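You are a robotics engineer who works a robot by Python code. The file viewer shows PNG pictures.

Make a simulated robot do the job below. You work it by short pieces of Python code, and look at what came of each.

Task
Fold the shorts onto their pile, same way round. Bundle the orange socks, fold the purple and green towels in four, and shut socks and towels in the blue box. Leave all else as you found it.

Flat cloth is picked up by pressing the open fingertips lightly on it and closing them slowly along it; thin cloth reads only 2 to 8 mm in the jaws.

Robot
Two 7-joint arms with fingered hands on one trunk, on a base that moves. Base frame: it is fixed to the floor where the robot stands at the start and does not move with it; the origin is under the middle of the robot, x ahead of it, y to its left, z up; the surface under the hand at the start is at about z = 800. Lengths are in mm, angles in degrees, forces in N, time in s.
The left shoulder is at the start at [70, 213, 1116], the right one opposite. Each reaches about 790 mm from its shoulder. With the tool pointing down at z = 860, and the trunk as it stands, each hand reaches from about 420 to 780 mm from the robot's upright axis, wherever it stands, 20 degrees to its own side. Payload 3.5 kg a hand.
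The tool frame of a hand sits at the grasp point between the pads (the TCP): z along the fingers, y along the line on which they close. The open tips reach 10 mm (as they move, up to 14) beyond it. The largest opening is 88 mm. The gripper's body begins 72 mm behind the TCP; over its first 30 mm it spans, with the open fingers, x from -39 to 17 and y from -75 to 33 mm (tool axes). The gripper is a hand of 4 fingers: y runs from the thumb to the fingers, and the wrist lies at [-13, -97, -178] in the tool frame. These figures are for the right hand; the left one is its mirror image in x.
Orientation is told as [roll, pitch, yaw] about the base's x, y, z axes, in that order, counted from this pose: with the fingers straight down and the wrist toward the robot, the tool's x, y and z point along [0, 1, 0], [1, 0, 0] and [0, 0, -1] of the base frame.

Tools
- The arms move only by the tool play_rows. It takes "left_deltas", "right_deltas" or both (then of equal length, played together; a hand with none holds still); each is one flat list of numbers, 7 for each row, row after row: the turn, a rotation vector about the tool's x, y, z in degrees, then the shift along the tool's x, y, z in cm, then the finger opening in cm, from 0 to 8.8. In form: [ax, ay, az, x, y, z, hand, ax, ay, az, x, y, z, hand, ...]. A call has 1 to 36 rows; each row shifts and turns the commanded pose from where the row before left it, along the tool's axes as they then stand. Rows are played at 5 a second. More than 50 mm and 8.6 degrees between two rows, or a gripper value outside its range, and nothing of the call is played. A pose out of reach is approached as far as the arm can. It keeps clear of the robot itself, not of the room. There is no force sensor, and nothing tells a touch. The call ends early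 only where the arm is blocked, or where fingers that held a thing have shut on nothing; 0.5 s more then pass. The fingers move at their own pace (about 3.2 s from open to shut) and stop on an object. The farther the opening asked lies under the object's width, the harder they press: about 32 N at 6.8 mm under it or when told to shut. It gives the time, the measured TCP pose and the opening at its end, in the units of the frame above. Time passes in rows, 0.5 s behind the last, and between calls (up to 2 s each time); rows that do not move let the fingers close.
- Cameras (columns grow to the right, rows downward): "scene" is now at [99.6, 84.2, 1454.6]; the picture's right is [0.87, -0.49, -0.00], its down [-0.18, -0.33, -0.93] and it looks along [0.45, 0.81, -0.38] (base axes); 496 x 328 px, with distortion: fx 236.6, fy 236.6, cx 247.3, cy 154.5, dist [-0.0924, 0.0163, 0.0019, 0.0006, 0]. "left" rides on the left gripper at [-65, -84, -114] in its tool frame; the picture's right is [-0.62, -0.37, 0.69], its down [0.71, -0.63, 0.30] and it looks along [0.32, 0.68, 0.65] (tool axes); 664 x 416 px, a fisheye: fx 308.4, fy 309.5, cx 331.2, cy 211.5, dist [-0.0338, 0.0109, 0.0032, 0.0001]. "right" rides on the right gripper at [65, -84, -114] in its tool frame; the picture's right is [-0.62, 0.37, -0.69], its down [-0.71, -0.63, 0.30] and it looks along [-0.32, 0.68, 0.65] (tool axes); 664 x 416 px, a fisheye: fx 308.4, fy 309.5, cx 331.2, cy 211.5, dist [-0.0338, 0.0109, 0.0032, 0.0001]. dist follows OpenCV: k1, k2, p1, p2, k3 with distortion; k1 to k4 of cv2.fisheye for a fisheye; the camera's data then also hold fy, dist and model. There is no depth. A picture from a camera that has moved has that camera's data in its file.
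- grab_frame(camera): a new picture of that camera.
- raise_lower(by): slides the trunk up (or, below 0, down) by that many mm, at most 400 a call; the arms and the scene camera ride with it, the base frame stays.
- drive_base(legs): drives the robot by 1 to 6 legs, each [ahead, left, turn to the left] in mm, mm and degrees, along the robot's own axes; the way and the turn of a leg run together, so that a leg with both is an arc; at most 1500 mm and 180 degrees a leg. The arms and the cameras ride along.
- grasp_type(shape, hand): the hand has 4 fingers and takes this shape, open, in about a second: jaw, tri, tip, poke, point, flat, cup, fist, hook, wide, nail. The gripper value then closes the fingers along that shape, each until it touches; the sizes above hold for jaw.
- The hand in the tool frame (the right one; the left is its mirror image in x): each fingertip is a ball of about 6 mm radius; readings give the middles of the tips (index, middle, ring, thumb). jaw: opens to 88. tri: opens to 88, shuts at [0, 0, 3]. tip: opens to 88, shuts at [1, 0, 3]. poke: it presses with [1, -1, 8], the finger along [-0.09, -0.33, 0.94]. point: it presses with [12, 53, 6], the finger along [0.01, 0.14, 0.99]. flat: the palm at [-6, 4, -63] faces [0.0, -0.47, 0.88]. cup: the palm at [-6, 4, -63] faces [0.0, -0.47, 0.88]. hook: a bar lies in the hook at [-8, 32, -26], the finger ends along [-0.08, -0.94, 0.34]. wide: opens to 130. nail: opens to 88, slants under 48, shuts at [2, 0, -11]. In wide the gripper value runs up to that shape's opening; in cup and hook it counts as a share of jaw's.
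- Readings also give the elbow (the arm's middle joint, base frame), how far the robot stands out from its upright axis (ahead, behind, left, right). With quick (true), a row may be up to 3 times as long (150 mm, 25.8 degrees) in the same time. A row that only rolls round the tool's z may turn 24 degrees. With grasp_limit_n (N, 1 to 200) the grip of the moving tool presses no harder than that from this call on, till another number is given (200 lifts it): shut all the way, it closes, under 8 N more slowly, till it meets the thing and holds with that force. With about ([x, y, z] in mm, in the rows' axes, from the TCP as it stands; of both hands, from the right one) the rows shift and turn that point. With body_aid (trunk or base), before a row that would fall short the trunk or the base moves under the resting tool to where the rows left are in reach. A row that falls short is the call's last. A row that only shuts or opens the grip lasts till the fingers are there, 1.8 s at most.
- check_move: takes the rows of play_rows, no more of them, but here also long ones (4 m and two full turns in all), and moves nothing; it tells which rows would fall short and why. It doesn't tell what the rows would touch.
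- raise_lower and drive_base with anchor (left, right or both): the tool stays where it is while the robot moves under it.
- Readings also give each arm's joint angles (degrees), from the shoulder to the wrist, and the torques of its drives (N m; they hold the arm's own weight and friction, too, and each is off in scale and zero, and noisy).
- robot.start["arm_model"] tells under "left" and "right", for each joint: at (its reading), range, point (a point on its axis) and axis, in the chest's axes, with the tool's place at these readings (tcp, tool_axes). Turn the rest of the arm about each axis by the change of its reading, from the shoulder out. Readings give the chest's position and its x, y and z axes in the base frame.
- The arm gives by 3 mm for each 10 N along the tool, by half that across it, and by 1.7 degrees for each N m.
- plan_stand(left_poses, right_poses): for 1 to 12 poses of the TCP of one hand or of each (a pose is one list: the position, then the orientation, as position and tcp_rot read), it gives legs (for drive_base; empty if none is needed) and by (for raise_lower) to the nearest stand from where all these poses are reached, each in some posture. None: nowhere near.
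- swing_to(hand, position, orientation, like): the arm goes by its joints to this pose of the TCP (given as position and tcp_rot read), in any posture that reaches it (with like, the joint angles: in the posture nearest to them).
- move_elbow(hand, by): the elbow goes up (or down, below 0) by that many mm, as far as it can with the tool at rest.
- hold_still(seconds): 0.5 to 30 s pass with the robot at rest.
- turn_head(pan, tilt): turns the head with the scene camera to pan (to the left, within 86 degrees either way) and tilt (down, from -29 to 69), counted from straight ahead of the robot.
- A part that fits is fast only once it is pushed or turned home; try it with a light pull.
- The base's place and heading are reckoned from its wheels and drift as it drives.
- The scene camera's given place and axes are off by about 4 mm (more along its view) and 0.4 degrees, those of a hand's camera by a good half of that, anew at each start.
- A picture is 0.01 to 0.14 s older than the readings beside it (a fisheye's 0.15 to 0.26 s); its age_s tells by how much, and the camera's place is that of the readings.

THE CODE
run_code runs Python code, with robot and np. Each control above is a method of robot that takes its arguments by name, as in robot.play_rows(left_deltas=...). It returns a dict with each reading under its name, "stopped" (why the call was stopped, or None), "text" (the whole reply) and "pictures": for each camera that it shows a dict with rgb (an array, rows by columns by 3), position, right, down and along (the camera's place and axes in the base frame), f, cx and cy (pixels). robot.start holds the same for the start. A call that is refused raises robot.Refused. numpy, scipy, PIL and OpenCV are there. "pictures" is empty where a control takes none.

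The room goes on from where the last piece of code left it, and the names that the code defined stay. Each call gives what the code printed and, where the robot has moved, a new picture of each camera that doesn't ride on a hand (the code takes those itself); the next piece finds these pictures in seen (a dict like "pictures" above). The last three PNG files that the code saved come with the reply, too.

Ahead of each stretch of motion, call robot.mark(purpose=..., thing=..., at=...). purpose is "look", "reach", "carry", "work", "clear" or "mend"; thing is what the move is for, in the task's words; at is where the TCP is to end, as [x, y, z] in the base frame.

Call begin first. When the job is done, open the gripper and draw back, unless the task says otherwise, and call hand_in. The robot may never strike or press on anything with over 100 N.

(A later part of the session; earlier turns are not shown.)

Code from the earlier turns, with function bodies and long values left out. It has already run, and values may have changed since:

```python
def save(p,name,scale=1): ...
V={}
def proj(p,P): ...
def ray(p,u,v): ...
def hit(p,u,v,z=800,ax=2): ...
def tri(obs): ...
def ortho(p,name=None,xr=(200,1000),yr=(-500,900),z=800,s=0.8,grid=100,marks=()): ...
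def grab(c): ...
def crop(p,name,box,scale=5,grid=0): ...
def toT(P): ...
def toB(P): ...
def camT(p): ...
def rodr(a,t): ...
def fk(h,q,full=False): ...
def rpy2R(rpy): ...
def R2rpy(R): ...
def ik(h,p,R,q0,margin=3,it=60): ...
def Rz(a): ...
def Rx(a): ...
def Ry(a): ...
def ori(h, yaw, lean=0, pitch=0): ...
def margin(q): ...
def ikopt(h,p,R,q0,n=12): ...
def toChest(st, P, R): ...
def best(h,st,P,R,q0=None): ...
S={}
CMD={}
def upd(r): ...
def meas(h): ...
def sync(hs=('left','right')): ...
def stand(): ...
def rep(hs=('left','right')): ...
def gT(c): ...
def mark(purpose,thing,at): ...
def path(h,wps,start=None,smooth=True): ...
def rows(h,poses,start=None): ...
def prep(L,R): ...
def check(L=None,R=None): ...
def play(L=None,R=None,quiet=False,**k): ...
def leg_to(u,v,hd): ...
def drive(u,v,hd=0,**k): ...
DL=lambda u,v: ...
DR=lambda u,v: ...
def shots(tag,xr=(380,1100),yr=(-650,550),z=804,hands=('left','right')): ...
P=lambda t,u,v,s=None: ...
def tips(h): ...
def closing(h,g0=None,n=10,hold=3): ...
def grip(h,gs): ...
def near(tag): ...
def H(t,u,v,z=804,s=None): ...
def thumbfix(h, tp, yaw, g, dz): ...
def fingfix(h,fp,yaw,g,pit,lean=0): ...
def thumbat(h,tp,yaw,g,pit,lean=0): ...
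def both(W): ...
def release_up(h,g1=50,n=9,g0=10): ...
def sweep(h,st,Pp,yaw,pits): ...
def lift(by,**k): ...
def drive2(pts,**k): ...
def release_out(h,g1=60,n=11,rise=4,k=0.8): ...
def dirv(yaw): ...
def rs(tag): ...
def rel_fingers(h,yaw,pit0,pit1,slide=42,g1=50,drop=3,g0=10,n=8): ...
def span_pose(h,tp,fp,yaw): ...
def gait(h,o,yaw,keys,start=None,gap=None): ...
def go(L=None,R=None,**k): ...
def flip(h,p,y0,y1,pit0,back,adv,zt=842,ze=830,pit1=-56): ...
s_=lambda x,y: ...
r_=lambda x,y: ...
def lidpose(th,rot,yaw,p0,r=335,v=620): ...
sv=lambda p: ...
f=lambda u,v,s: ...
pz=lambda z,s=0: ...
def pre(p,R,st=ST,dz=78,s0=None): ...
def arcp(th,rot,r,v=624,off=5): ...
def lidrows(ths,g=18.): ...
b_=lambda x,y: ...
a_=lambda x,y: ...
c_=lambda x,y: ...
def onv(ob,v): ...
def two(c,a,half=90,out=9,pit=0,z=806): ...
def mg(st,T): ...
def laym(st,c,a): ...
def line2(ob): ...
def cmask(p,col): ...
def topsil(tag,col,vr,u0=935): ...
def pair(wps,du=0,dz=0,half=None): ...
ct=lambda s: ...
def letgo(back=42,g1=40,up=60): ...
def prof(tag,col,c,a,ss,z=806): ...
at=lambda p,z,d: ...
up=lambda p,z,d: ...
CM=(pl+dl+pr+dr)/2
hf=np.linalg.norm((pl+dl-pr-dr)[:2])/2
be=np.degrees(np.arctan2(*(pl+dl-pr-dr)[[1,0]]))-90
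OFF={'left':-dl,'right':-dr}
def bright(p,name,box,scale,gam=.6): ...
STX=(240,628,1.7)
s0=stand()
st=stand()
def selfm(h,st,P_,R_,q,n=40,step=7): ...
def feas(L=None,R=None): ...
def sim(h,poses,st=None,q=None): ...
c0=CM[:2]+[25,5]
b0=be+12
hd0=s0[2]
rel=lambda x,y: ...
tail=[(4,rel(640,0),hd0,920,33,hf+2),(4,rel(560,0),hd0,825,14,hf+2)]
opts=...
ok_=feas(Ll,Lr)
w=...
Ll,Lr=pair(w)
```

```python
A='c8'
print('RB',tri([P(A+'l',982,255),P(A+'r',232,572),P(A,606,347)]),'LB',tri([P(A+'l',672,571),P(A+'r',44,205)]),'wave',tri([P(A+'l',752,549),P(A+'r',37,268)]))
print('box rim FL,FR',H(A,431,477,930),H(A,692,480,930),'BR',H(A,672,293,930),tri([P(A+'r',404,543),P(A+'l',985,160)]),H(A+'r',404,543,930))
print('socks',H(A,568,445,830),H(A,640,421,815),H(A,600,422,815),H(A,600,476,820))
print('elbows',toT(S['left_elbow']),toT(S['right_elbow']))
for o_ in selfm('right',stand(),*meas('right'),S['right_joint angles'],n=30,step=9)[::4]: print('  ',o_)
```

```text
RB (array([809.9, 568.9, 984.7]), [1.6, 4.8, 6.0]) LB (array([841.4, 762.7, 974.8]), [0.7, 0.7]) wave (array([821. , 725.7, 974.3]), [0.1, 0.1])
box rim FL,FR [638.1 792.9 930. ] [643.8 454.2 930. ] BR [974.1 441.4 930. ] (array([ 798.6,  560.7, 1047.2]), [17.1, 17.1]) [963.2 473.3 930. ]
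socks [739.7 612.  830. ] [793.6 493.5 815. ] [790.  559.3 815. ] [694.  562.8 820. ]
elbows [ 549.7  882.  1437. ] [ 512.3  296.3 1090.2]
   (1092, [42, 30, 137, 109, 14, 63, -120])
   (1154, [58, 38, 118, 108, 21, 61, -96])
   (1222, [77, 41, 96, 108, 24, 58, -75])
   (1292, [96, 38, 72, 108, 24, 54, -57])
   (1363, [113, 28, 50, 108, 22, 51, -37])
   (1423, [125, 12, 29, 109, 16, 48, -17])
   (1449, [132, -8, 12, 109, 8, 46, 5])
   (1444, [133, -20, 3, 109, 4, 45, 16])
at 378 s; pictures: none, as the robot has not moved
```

```python
upd(robot.move_elbow(hand='right',by=230)); print(S['right_joint angles'],toT(S['right_elbow']),meas('right')[0]-CMD['right'][0])
def pair2(wps):
    """(n,(u,v),yaw,z,pitch,half,outL,outR,dzL)"""
    LL=[];LR=[]
    for n,c,a,z_,p_,hf_,oL,oR,dz in wps:
        c=np.array([c[0],c[1],z_],float)
        LL.append((n,c+hf_*dirv(a+90)+OFF['left']+[0,0,dz],ori('left',a-oL,0,p_),None)); LR.append((n,c-hf_*dirv(a+90)+OFF['right'],ori('right',a+oR,0,p_),None))
    return path('left',LL),path('right',LR)
YB=1.8; bx=lambda u_:(u_,628+(u_-800)*.031)
Ll,Lr=pair2([(4,bx(852),YB,1005,37,hf+1,10,15,0),(4,bx(912),YB,945,41,hf+1,11,20,0)])
go(Ll,Lr)
shots('c9')
```

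```text
[103.5, 35.6, 63.3, 111.0, 24.3, 55.0, -48.8] [ 573.2  280.  1322. ] [1.5 2.4 3.2]
t 382.8 stopped None stand [ 237.4  631.8    2.  1273.8]
  left [907.3 716.3 945.9] dev [-2.9  0.9 -2.4] ang 0.1 grip 9.2 q [97, -6, 10, 78, -2, 59, -12]
  right [914.4 545.2 944.4] dev [1.2 2.1 2.8] ang 0.4 grip 14.0 q [84, 24, 37, 75, -36, 35, -73]
at 383 s; pictures: scene, a.png, b.png, c.png
```

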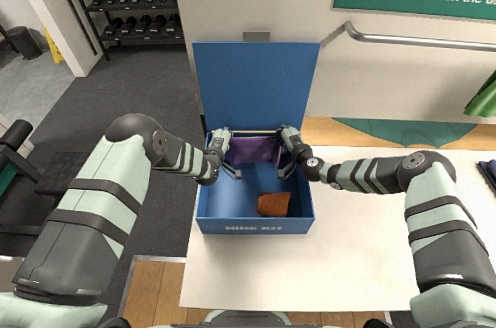

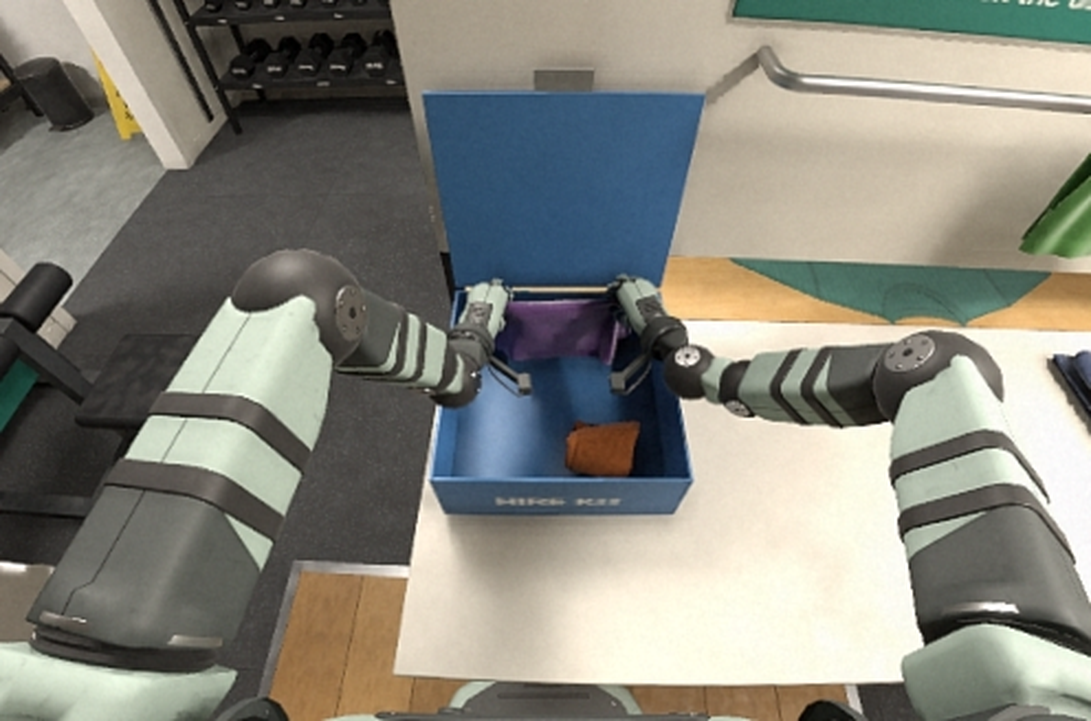

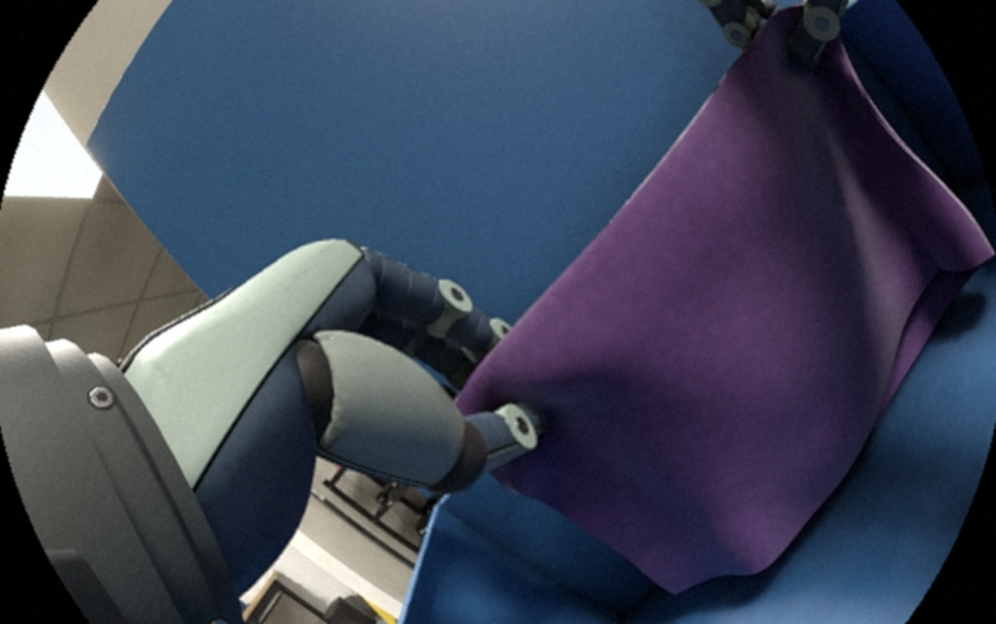

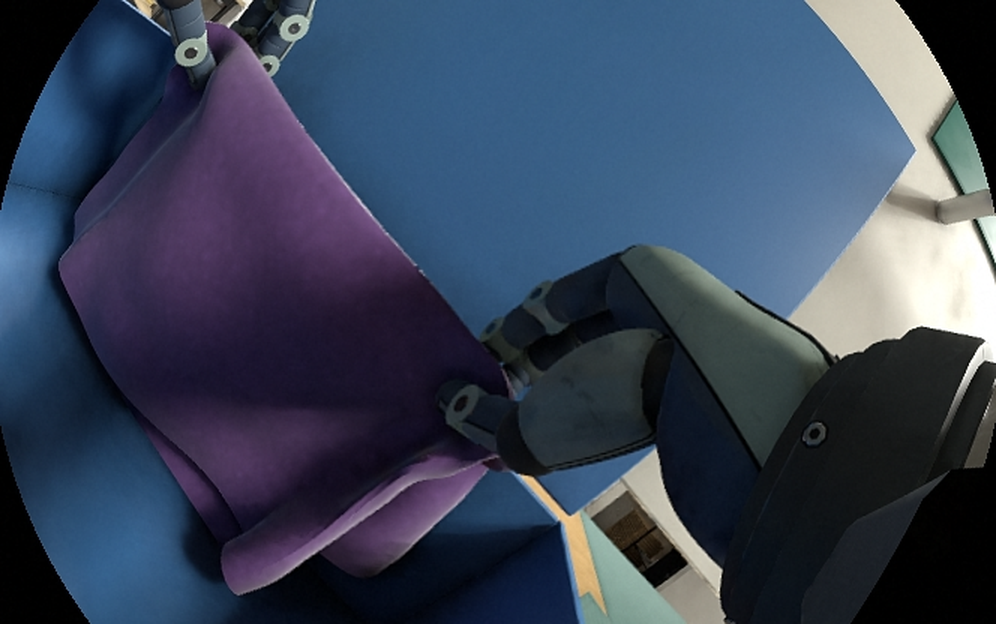

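```python
A='c9'
print('RB',tri([P(A+'l',994,256),P(A+'r',235,590)]),'LB',tri([P(A+'l',675,594),P(A+'r',75,218)]),'wave',tri([P(A+'l',758,573),P(A+'r',60,265)]))
Ll,Lr=pair2([(2,bx(910),YB,921,41,hf+1,11,20,-3),(2,bx(888),YB,906,40,hf+1,10,17,-3),(2,bx(858),YB,894,36,hf+1,9,13,-2)])
go(Ll,Lr)
shots('d0'); crop(V['d0'],'a.png',(180,110,330,240),6)
```

```text
RB (array([878.2, 546.8, 837.3]), [0.4, 0.4]) LB (array([908. , 742.2, 833. ]), [0.1, 0.1]) wave (array([886.4, 706.4, 832. ]), [0.6, 0.6])
t 385.1 stopped None stand [ 237.4  631.8    2.  1273.8]
  left [853.5 715.2 893.1] dev [-2.6  1.5 -2.2] ang 0.2 grip 9.0 q [92, -5, 15, 83, 3, 64, -12]
  right [861.  543.7 893.9] dev [1.8 2.2 3.3] ang 0.4 grip 14.0 q [79, 24, 36, 82, -38, 48, -76]
at 385 s; pictures: scene, b.png, c.png, a.png
```

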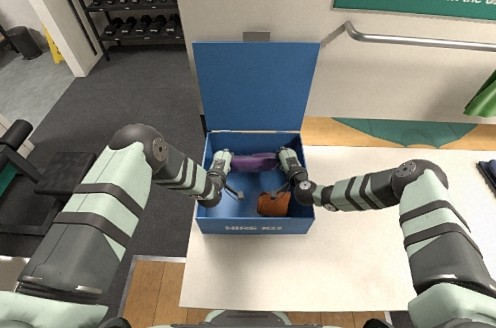

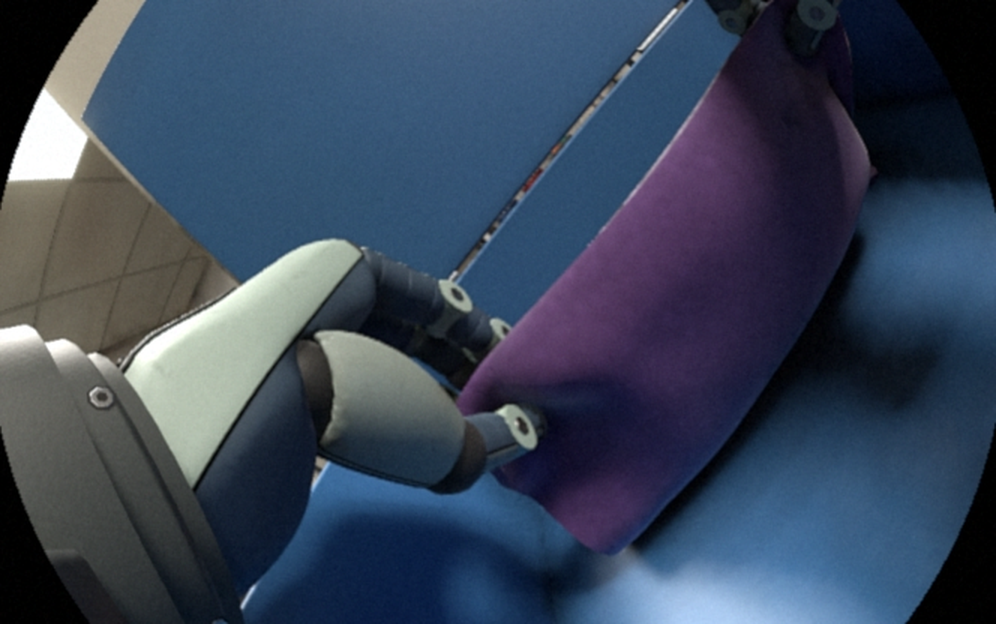

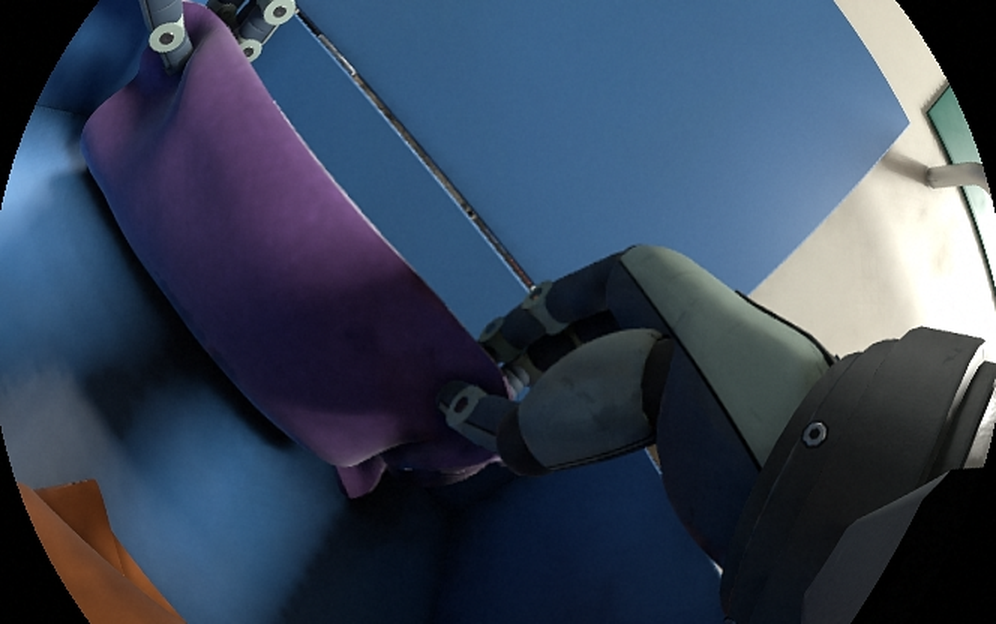

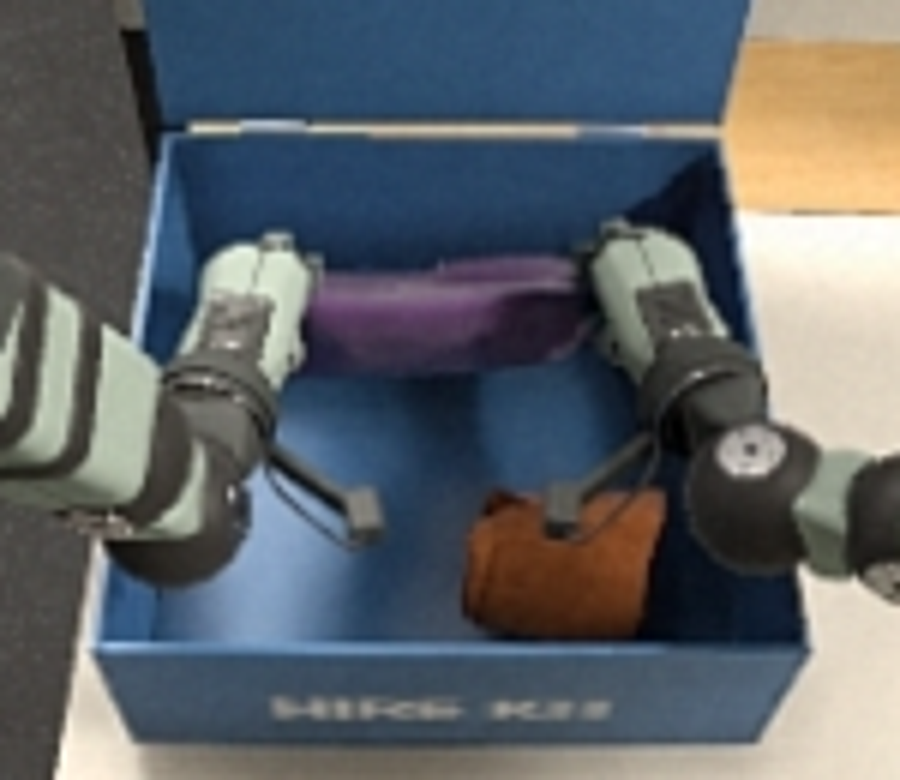

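```python
A='d0'
print('RB',H(A+'r',355,497,808),tri([P(A+'r',355,497),P(A+'l',876,172)]))
print('cuff',H(A+'r',97,480,812),'roll edge',[H(A+'r',*q,835) for q in [(25,490),(100,560),(175,622)]],[H(A+'r',*q,825) for q in [(25,490),(100,560),(175,622)]])
print('roll edge b4r',[H('b4r',*q,835) for q in [(272,365),(350,420),(420,468)]],V['b4r']['position'],V['d0r']['position'])
bright(V[A+'r'],'a.png',(180,230,380,380),5,.5); bright(V[A+'l'],'b.png',(300,250,500,416),5,.5); bright(V[A+'l'],'c.png',(480,0,640,200),5,.5)
```

```text
RB [893.6 535.4 808. ] (array([878.3, 538.8, 820.7]), [1.5, 1.5])
cuff [786.7 600.9 812. ] roll edge [array([754.8, 601.2, 835. ]), array([760.8, 580.8, 835. ]), array([765.2, 560.8, 835. ])] [array([758.8, 604.1, 825. ]), array([765.4, 581.7, 825. ]), array([770.2, 559.7, 825. ])]
roll edge b4r [array([745. , 611.1, 835. ]), array([756.2, 564.1, 835. ]), array([765.6, 516.8, 835. ])] [ 668.5  619.9 1048.6] [714.8 571.8 935.3]
at 385 s; pictures: a.png, b.png, c.png
```

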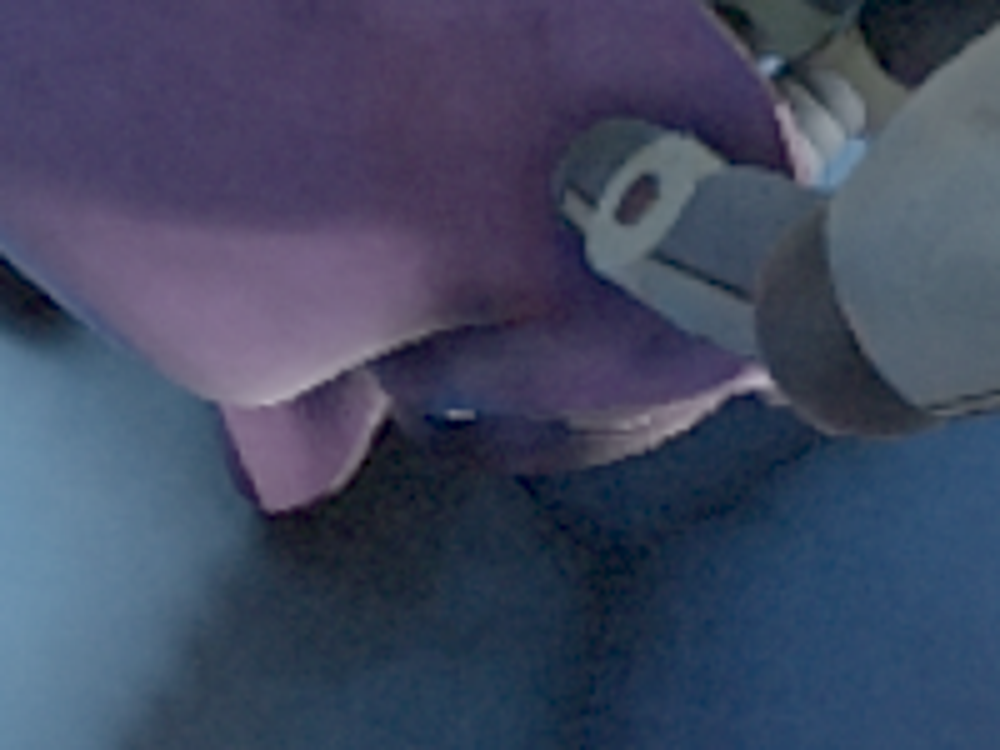

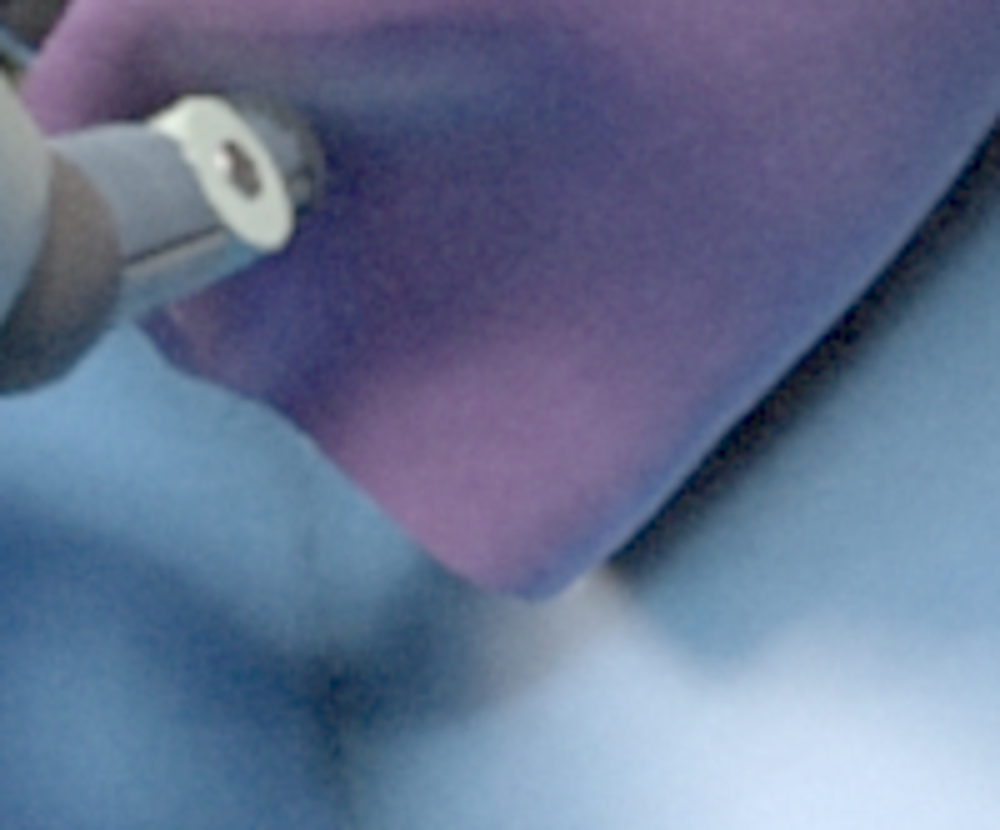

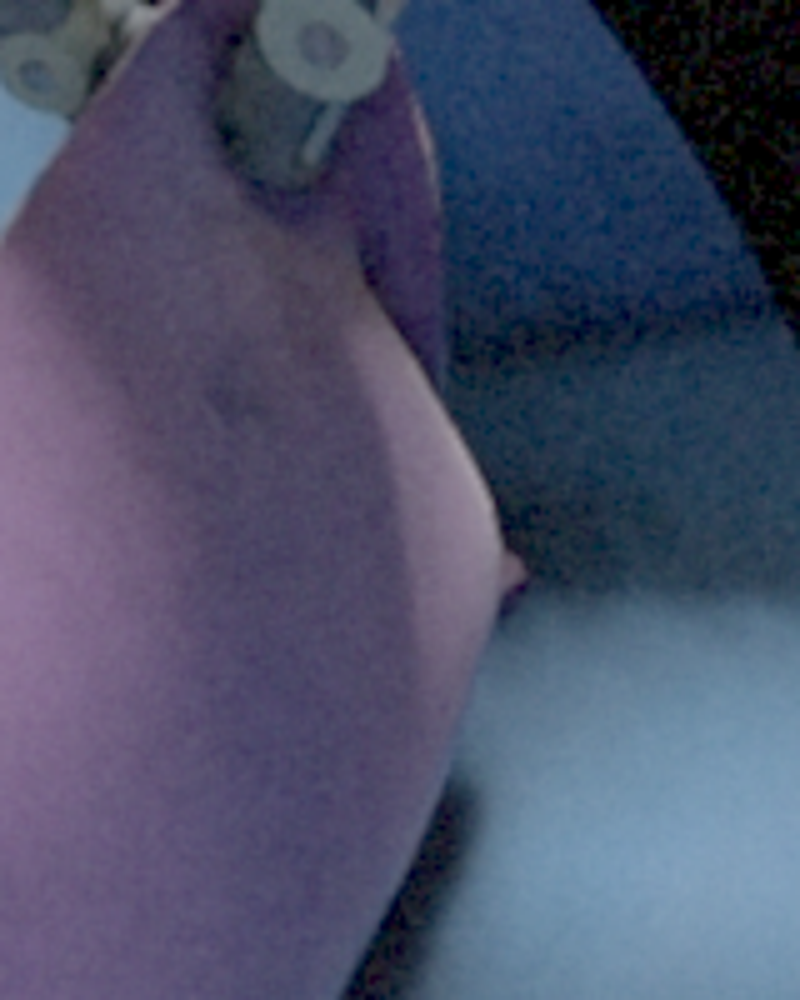

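```python
def clear(Ls):
    for h,Lx in Ls.items():
        s=1 if h=='right' else -1
        print(h,[(round(np.hypot(*(p_+R_@[-13*s,-97,-178]-[640,0,930])[[0,2]])),(p_+R_@[65*s,-84,-114])[[0,2]].round().tolist()) for p_,R_,g_ in Lx])
Ll,Lr=pair2([(2,bx(828),YB,882,26,hf+1.5,9,10,0),(2,bx(800),YB,868,15,hf+2,9,9,0),(2,bx(786),YB,848,7,hf+2,9,9,0)])
clear({'left':Ll,'right':Lr})
go(Ll,Lr)
shots('d1'); crop(V['d1'],'a.png',(180,110,330,240),6); bright(V['d1l'],'b.png',(0,0,664,416),1.5,.7); bright(V['d1r'],'c.png',(0,0,664,416),1.5,.7)
```

```text
left [(72, [707.0, 946.0]), (77, [693.0, 951.0]), (84, [685.0, 956.0]), (91, [680.0, 960.0]), (88, [677.0, 955.0]), (91, [679.0, 954.0])]
right [(72, [706.0, 941.0]), (73, [693.0, 944.0]), (79, [685.0, 949.0]), (86, [680.0, 953.0]), (83, [677.0, 948.0]), (86, [679.0, 948.0])]
t 387.0 stopped None stand [ 237.4  631.8    2.  1273.7]
  left [780.6 712.8 849.6] dev [-3.5  0.4 -1.7] ang 0.4 grip 8.3 q [97, 0, 25, 91, 17, 38, -11]
  right [788.3 540.9 847.8] dev [1.1 2.7 3.2] ang 0.3 grip 11.5 q [78, 30, 60, 93, 18, 44, -56]
at 387 s; pictures: scene, a.png, b.png, c.png
```

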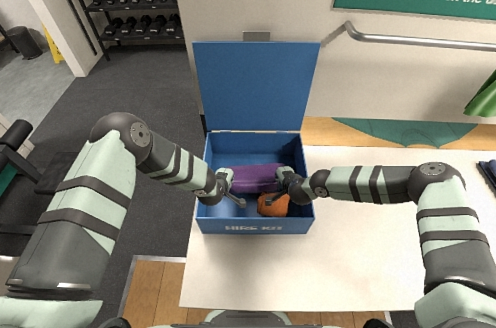

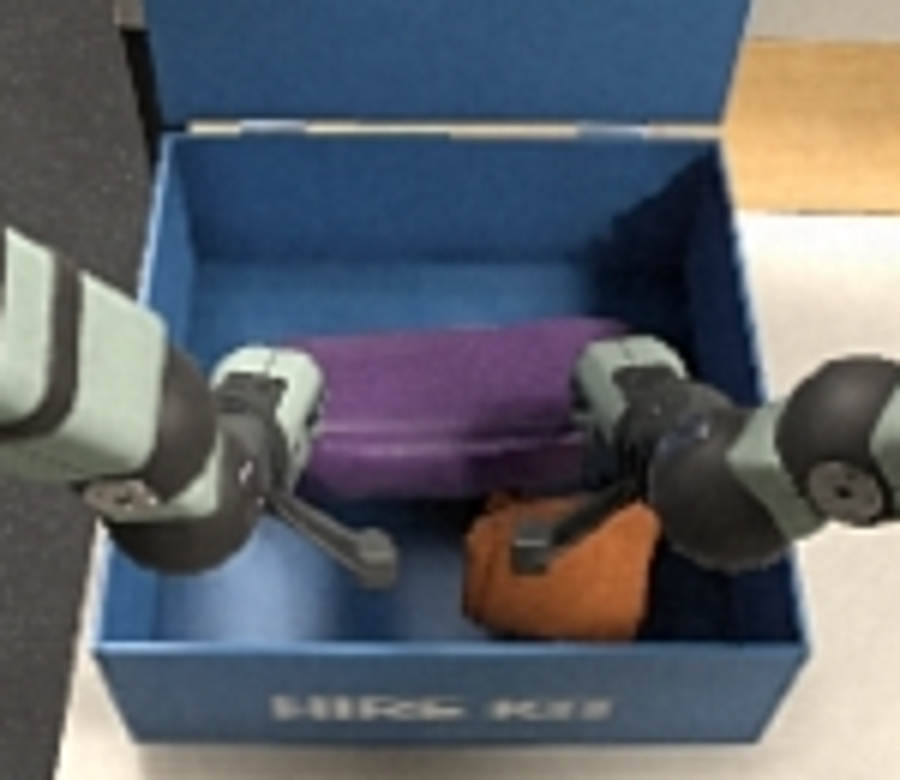

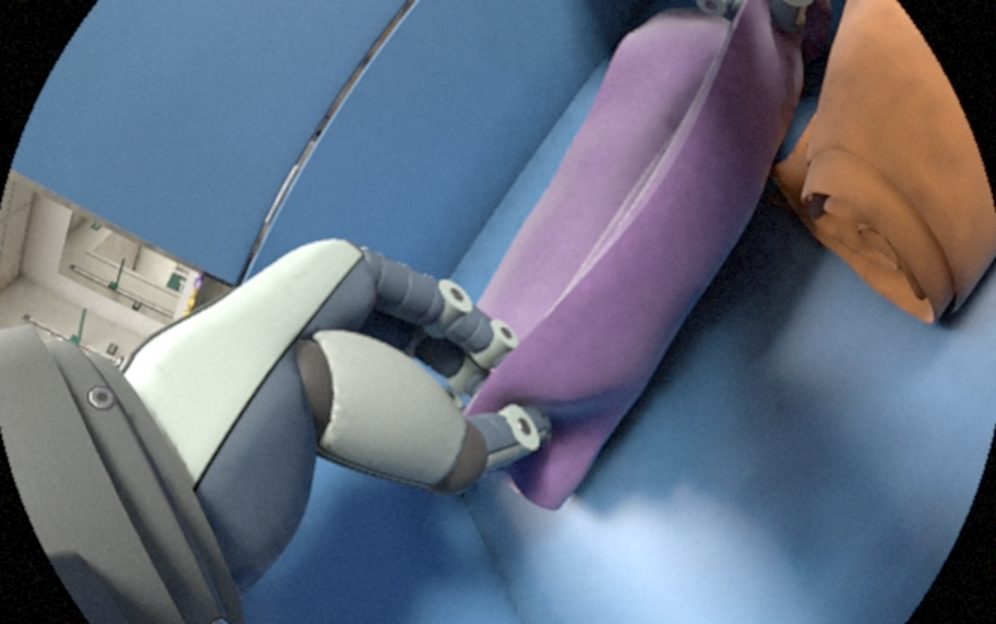

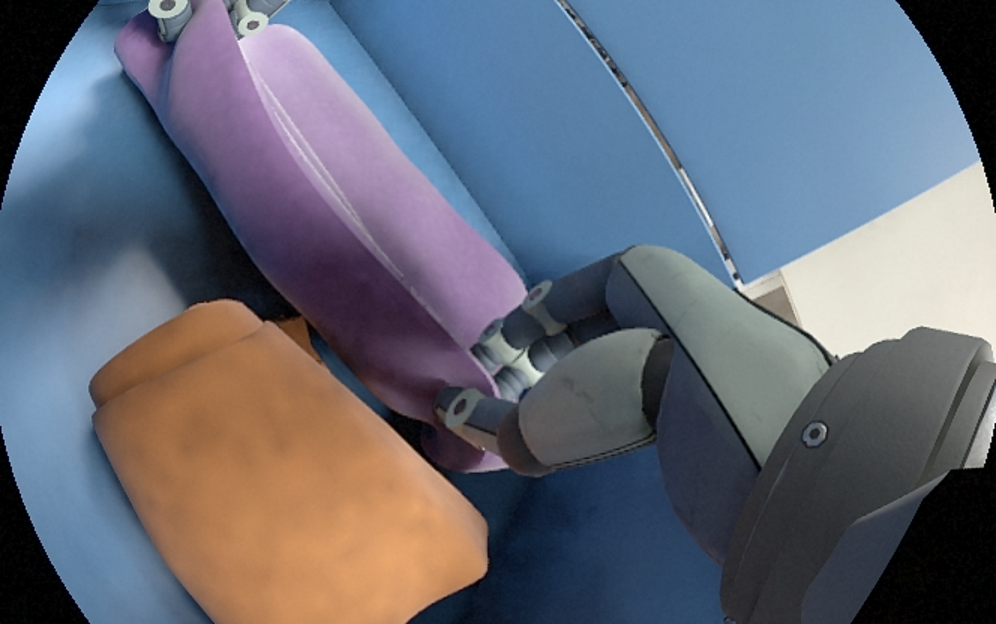

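```python
A='d1'
print('far edge',[hit(V[A],180+x/6-.5,110+y/6-.5,825).round() for x,y in ((320,338),(470,328),(620,320))])
Ll=path('left',[(3,np.array([765,714,833.])+OFF['left'],ori('left',YB-9,0,-1),None)]); Lr=path('right',[(3,np.array([782,540,838.])+OFF['right'],ori('right',YB+9,0,4),None)])
clear({'left':Ll,'right':Lr})
go(Ll,Lr)
mark('clear','purple towel',[800,630,900])
Ll=release_up('left',46,7,10); Lr=release_up('right',46,7,12)
print([(p_.round().tolist(),round(g_)) for p_,R_,g_ in Lr])
go(Ll,Lr)
shots('d2'); crop(V['d2'],'a.png',(180,110,330,240),6); bright(V['d2l'],'b.png',(0,0,664,416),1.5,.7); bright(V['d2r'],'c.png',(0,0,664,416),1.5,.7)
```

```text
far edge [array([891., 708., 825.]), array([902., 613., 825.]), array([911., 516., 825.])]
left [(93, [680.0, 955.0]), (91, [676.0, 952.0]), (93, [676.0, 952.0])]
right [(86, [679.0, 947.0]), (84, [678.0, 943.0]), (83, [678.0, 942.0])]
t 388.1 stopped None stand [ 237.4  631.8    2.  1273.8]
  left [762.7 711.7 835.1] dev [-3.1  0.3 -1.2] ang 0.3 grip 8.3 q [96, -1, 26, 89, 20, 29, -10]
  right [782.1 541.7 838.8] dev [1.7 3.6 4.2] ang 0.3 grip 7.7 q [78, 29, 61, 91, 22, 42, -53]
[([783.0, 538.0, 835.0], 17), ([785.0, 539.0, 835.0], 22), ([787.0, 539.0, 835.0], 27), ([789.0, 540.0, 835.0], 32), ([791.0, 540.0, 835.0], 36), ([793.0, 540.0, 835.0], 41), ([795.0, 541.0, 836.0], 46)]
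t 390.0 stopped None stand [ 237.4  631.8    2.  1273.8]
  left [777.8 711.  834.2] dev [-3.2  1.5 -1.8] ang 0.2 grip 41.4 q [96, -1, 26, 85, 20, 26, -11]
  right [796.1 543.9 838.7] dev [1.5 3.1 3.1] ang 0.3 grip 42.5 q [78, 28, 61, 88, 22, 39, -53]
at 390 s; pictures: scene, a.png, b.png, c.png
```

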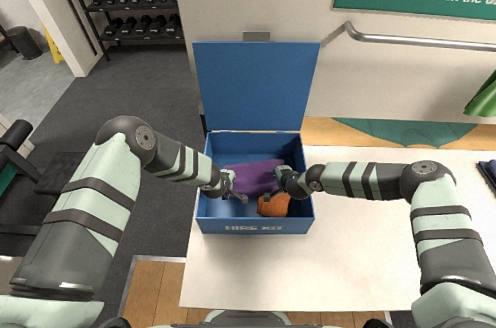

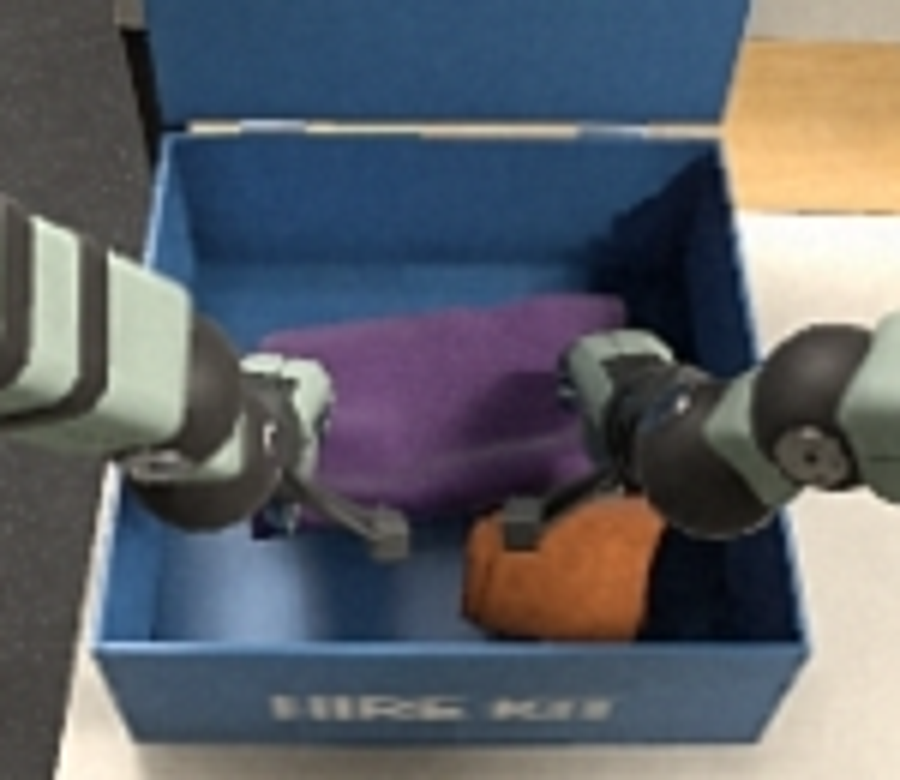

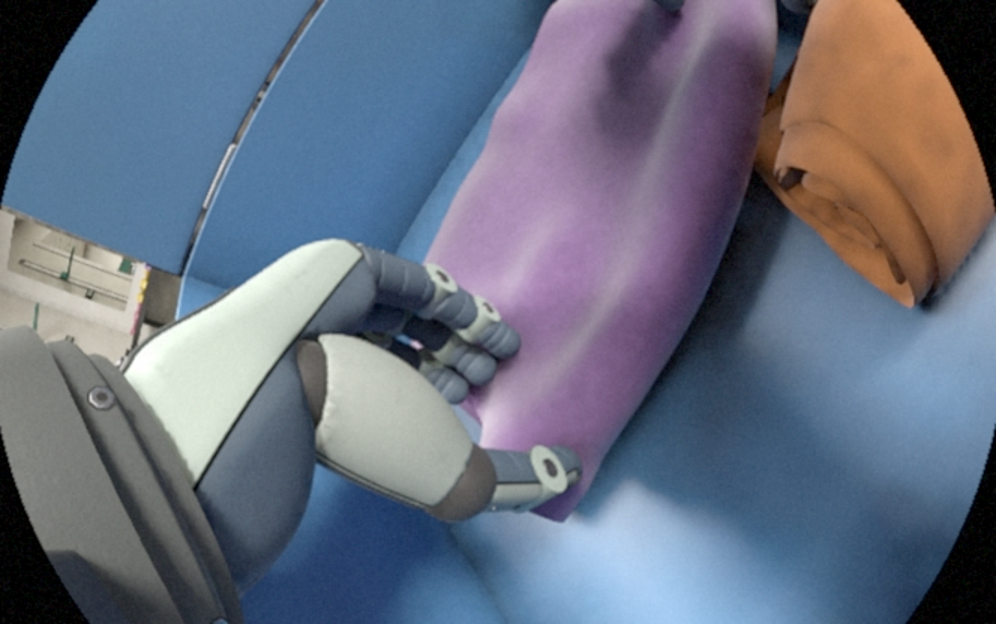

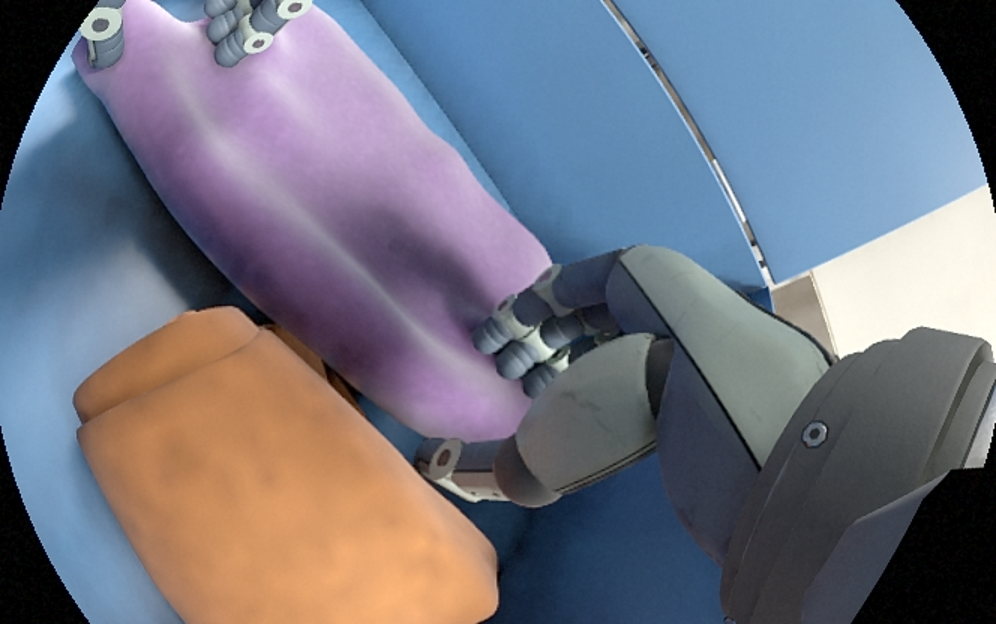

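```python
pl=CMD['left'][0]; pr=CMD['right'][0]
go(path('left',[(2,pl+[0,0,30],None,50),(3,pl+[15,10,125],None,52)]),path('right',[(2,pr+[0,0,30],None,50),(3,pr+[12,-10,125],None,52)]))
shots('d3'); crop(V['d3'],'a.png',(180,110,330,240),6); bright(V['d3l'],'b.png',(0,0,664,416),1.5,.7); bright(V['d3r'],'c.png',(0,0,664,416),1.5,.7)
```

```text
t 392.0 stopped None stand [ 237.4  631.8    2.  1274.5]
  left [793.1 720.8 959.7] dev [-2.9  1.3 -1.3] ang 0.2 grip 52.2 q [115, 4, 32, 98, 26, 17, -9]
  right [807.6 533.  963.9] dev [1.  2.2 3.3] ang 0.1 grip 51.3 q [92, 34, 70, 100, 45, 35, -42]
at 392 s; pictures: scene, a.png, b.png, c.png
```

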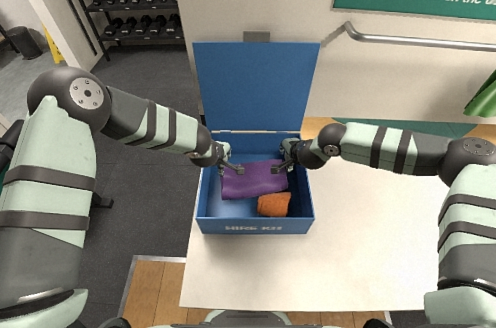

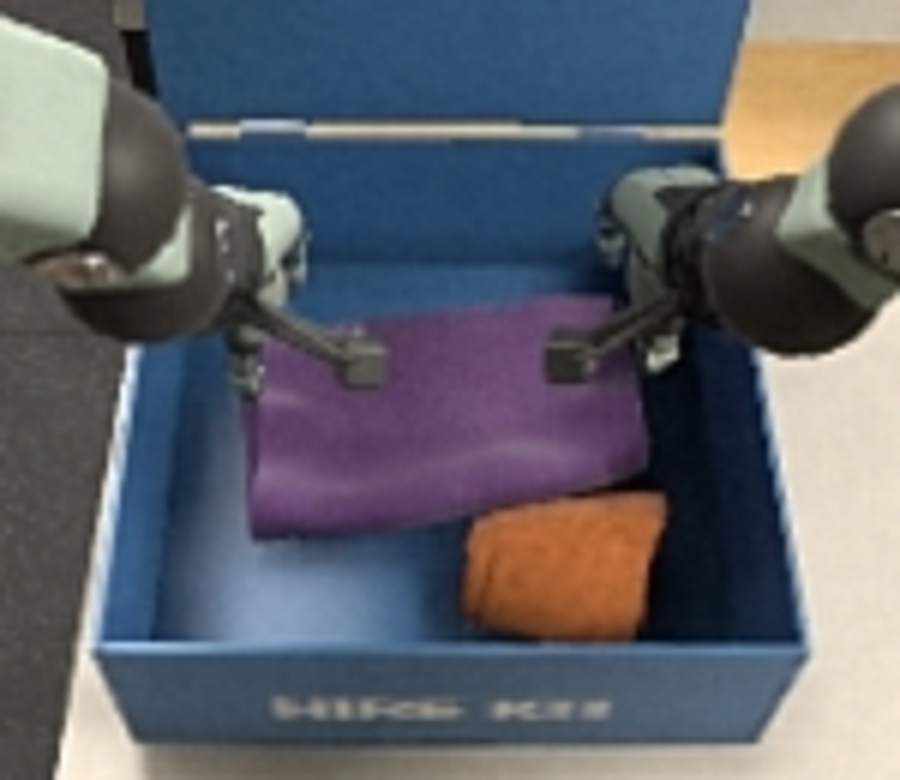

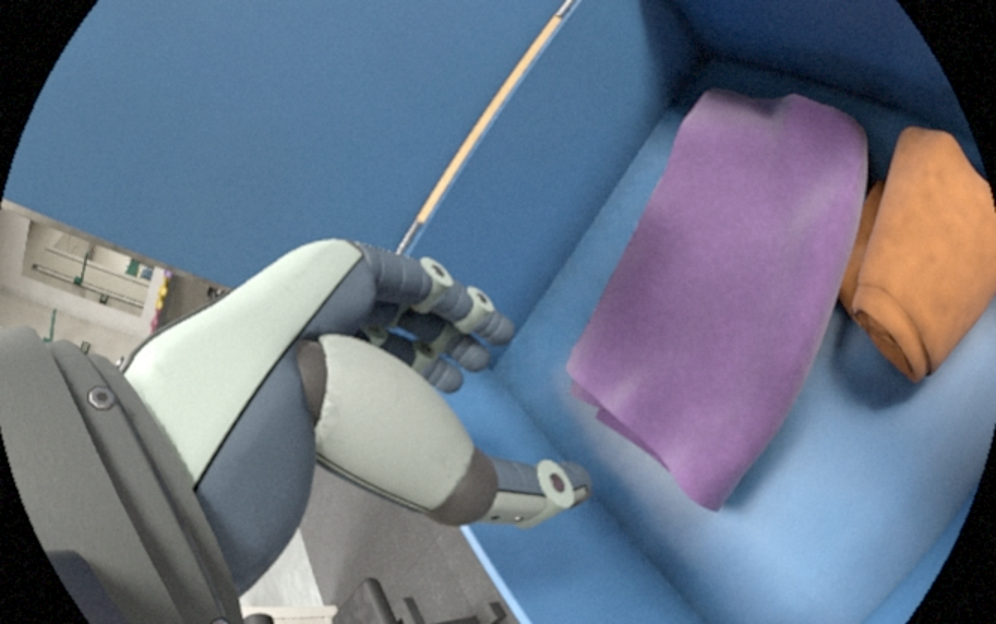

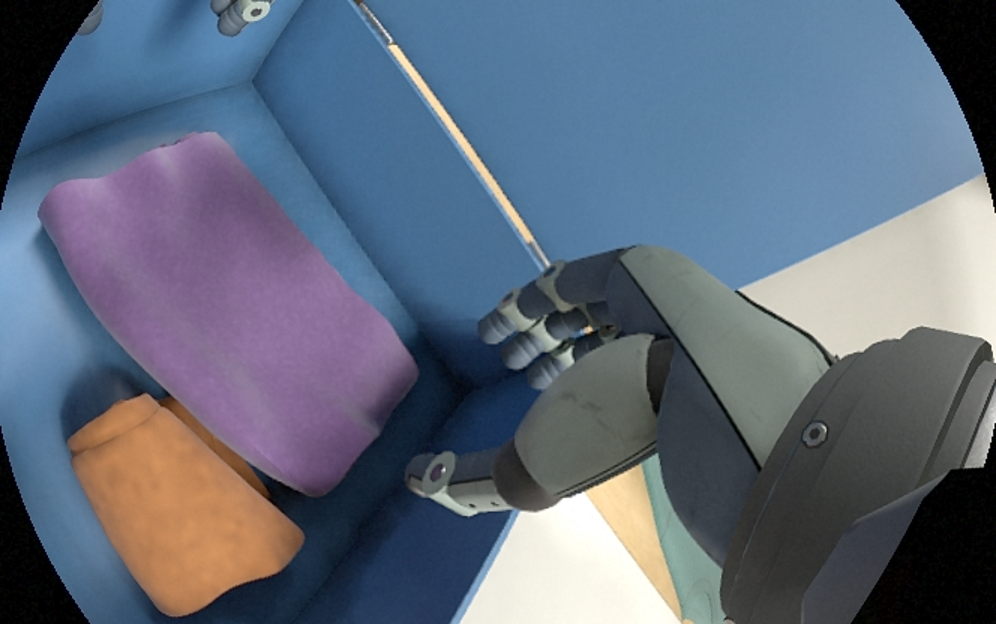

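```python
A='d3'
for n_1,a,b in (('near L',(716,510),(39,213)),('far L',(567,368),(216,132)),('far R',(712,89),(418,372)),('near R',(862,125),(318,495)),('bump R',(793,93),(375,435)),('bump L',(665,463),(100,179))):
    print(n_1,tri([P(A+'l',*a),P(A+'r',*b)]))
print('under corners',H(A+'l',597,418,812),H(A+'l',571,393,818))
print('floor corners',H(A+'r',252,82,805),H(A+'l',492,368,805),tri([P(A+'r',252,82),P(A+'l',492,368)]),tri([P(A+'r',472,390),P(A+'l',706,55)]))
bright(V[A+'l'],'a.png',(350,210,500,350),6,.8); bright(V[A+'r'],'b.png',(170,200,300,340),6,.7)
```

```text
near L (array([742.7, 730.4, 828.5]), [0.8, 0.8])
far L (array([876.7, 738.7, 830.8]), [2.4, 2.4])
far R (array([898. , 526.2, 847.9]), [4.1, 4.1])
near R (array([784.9, 523.2, 864.7]), [3.3, 3.3])
bump R (array([828.1, 524.7, 871.3]), [3.0, 3.0])
bump L (array([784.6, 733.8, 829.5]), [0.0, 0.0])
under corners [847.9 752.5 812. ] [873.  752.8 818. ]
floor corners [948.6 796.3 805. ] [959.8 796.2 805. ] (array([941.8, 788.1, 818.3]), [3.9, 3.9]) (array([945. , 481.2, 826.7]), [1.6, 1.6])
at 392 s; pictures: a.png, b.png
```

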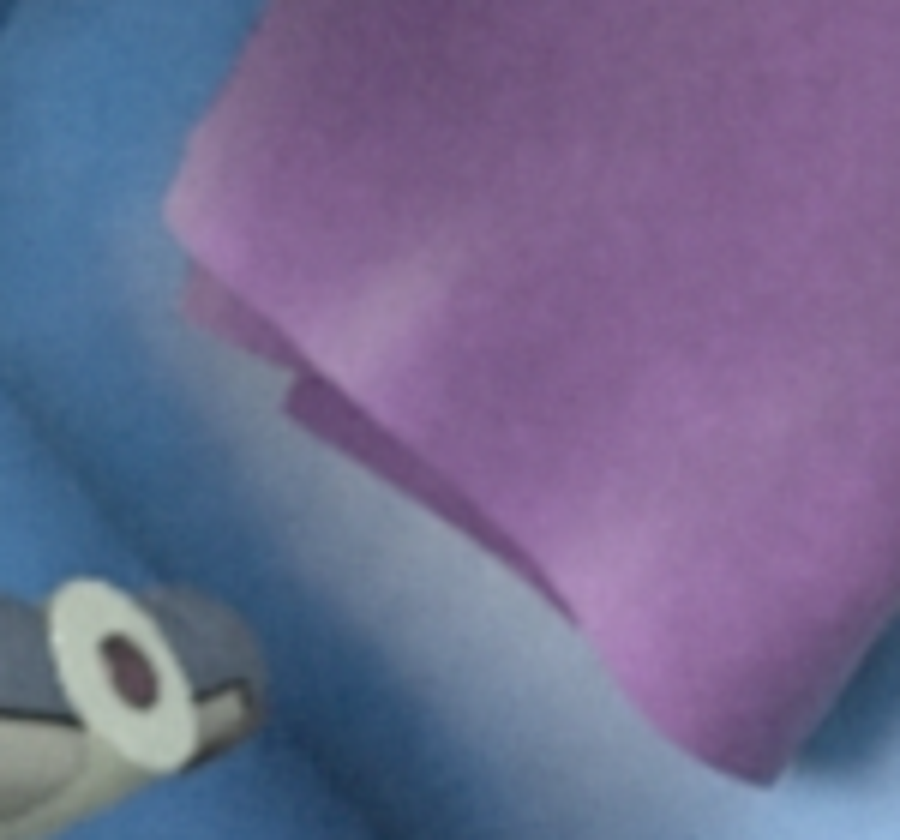

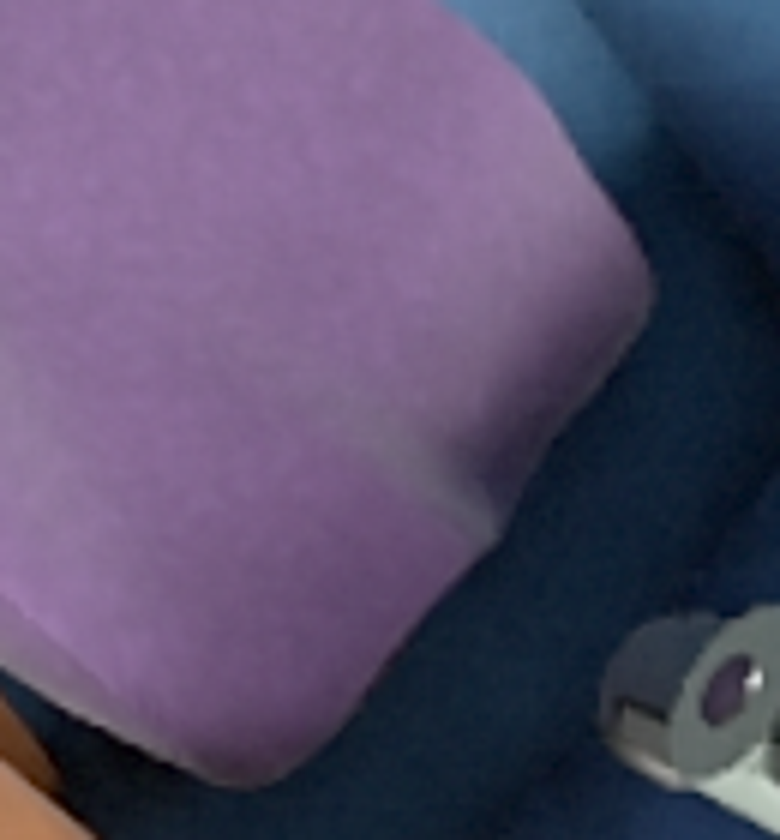

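```python
STG=(246,-183,2.0)
mark('reach','green towel',[890,-160,1364])
s0=stand(); relp=lambda x,y,z_:np.array([s0[0],s0[1],z_])+Rz(s0[2])@[x,y,0]
Ll=path('left',[(5,relp(595,96,1150),ori('left',s0[2]-9,0,14),54),(7,relp(640,96,1366),ori('left',s0[2]-9,0,28),56)])
Lr=path('right',[(5,relp(595,-96,1150),ori('right',s0[2]+9,0,14),54),(7,relp(640,-96,1362),ori('right',s0[2]+9,0,28),56)])
go(Ll,Lr)
V['d4']=gT('scene')
drive(*STG)
shots('d5'); crop(V['d4'],'d.png',(180,110,330,240),6)
```

```text
Traceback (most recent call last):
  File "code159", line 6, in <module>
    go(Ll,Lr)
    ~~^^^^^^^
  File "code79", line 21, in go
    return play(L,R,**k)
  File "code10", line 55, in play
    if not k.get('quick'): assert np.linalg.norm(a[:,3:6],axis=1).max()<5 and np.linalg.norm(a[:,:3],axis=1).max()<8.6,(h,np.linalg.norm(a[:,3:6],axis=1).max(),np.linalg.norm(a[:,:3],axis=1).max())
                                  ^^^^^^^^^^^^^^^^^^^^^^^^^^^^^^^^^^^^^^^^^^^^^^^^^^^^^^^^^^^^^^^^^^^^^^^^^^^^^^^^^^^^
AssertionError: ('left', np.float64(5.085663598636878), np.float64(3.0002651301209067))
at 392 s; pictures: scene
```

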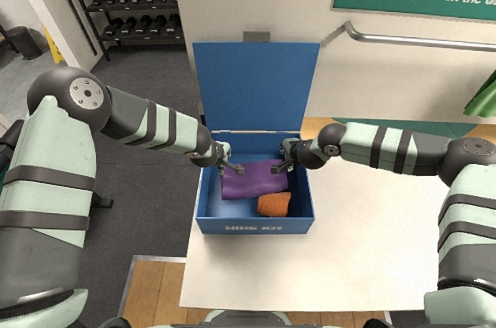

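```python
Ll=path('left',[(6,relp(595,96,1150),ori('left',s0[2]-9,0,14),54),(7,relp(640,96,1366),ori('left',s0[2]-9,0,28),56)])
Lr=path('right',[(6,relp(595,-96,1150),ori('right',s0[2]+9,0,14),54),(7,relp(640,-96,1362),ori('right',s0[2]+9,0,28),56)])
go(Ll,Lr)
V['d4']=gT('scene')
drive(*STG)
shots('d5')
```

```text
t 395.1 stopped None stand [ 237.4  631.8    2.  1275. ]
  left [ 870.8  750.7 1364.3] dev [-2.9  0.6 -1.7] ang 0.2 grip 56.3 q [155, 14, 37, 91, 30, -2, -18]
  right [ 881.7  561.7 1365.2] dev [1.3 3.6 3.2] ang 0.1 grip 55.1 q [127, 27, 88, 83, 64, 17, -44]
t 400.1 stopped None stand [ 264.2 -206.6    3.  1275. ]
  left [ 888.   -73.4 1363.8] dev [-2.9  0.6 -1.7] ang 0.0 grip 56.3 q [155, 14, 37, 91, 30, -1, -17]
  right [ 902.6 -262.5 1365. ] dev [1.3 3.6 3.2] ang 0.0 grip 55.1 q [127, 27, 88, 83, 64, 17, -44]
at 400 s; pictures: scene, a.png, b.png, c.png
```

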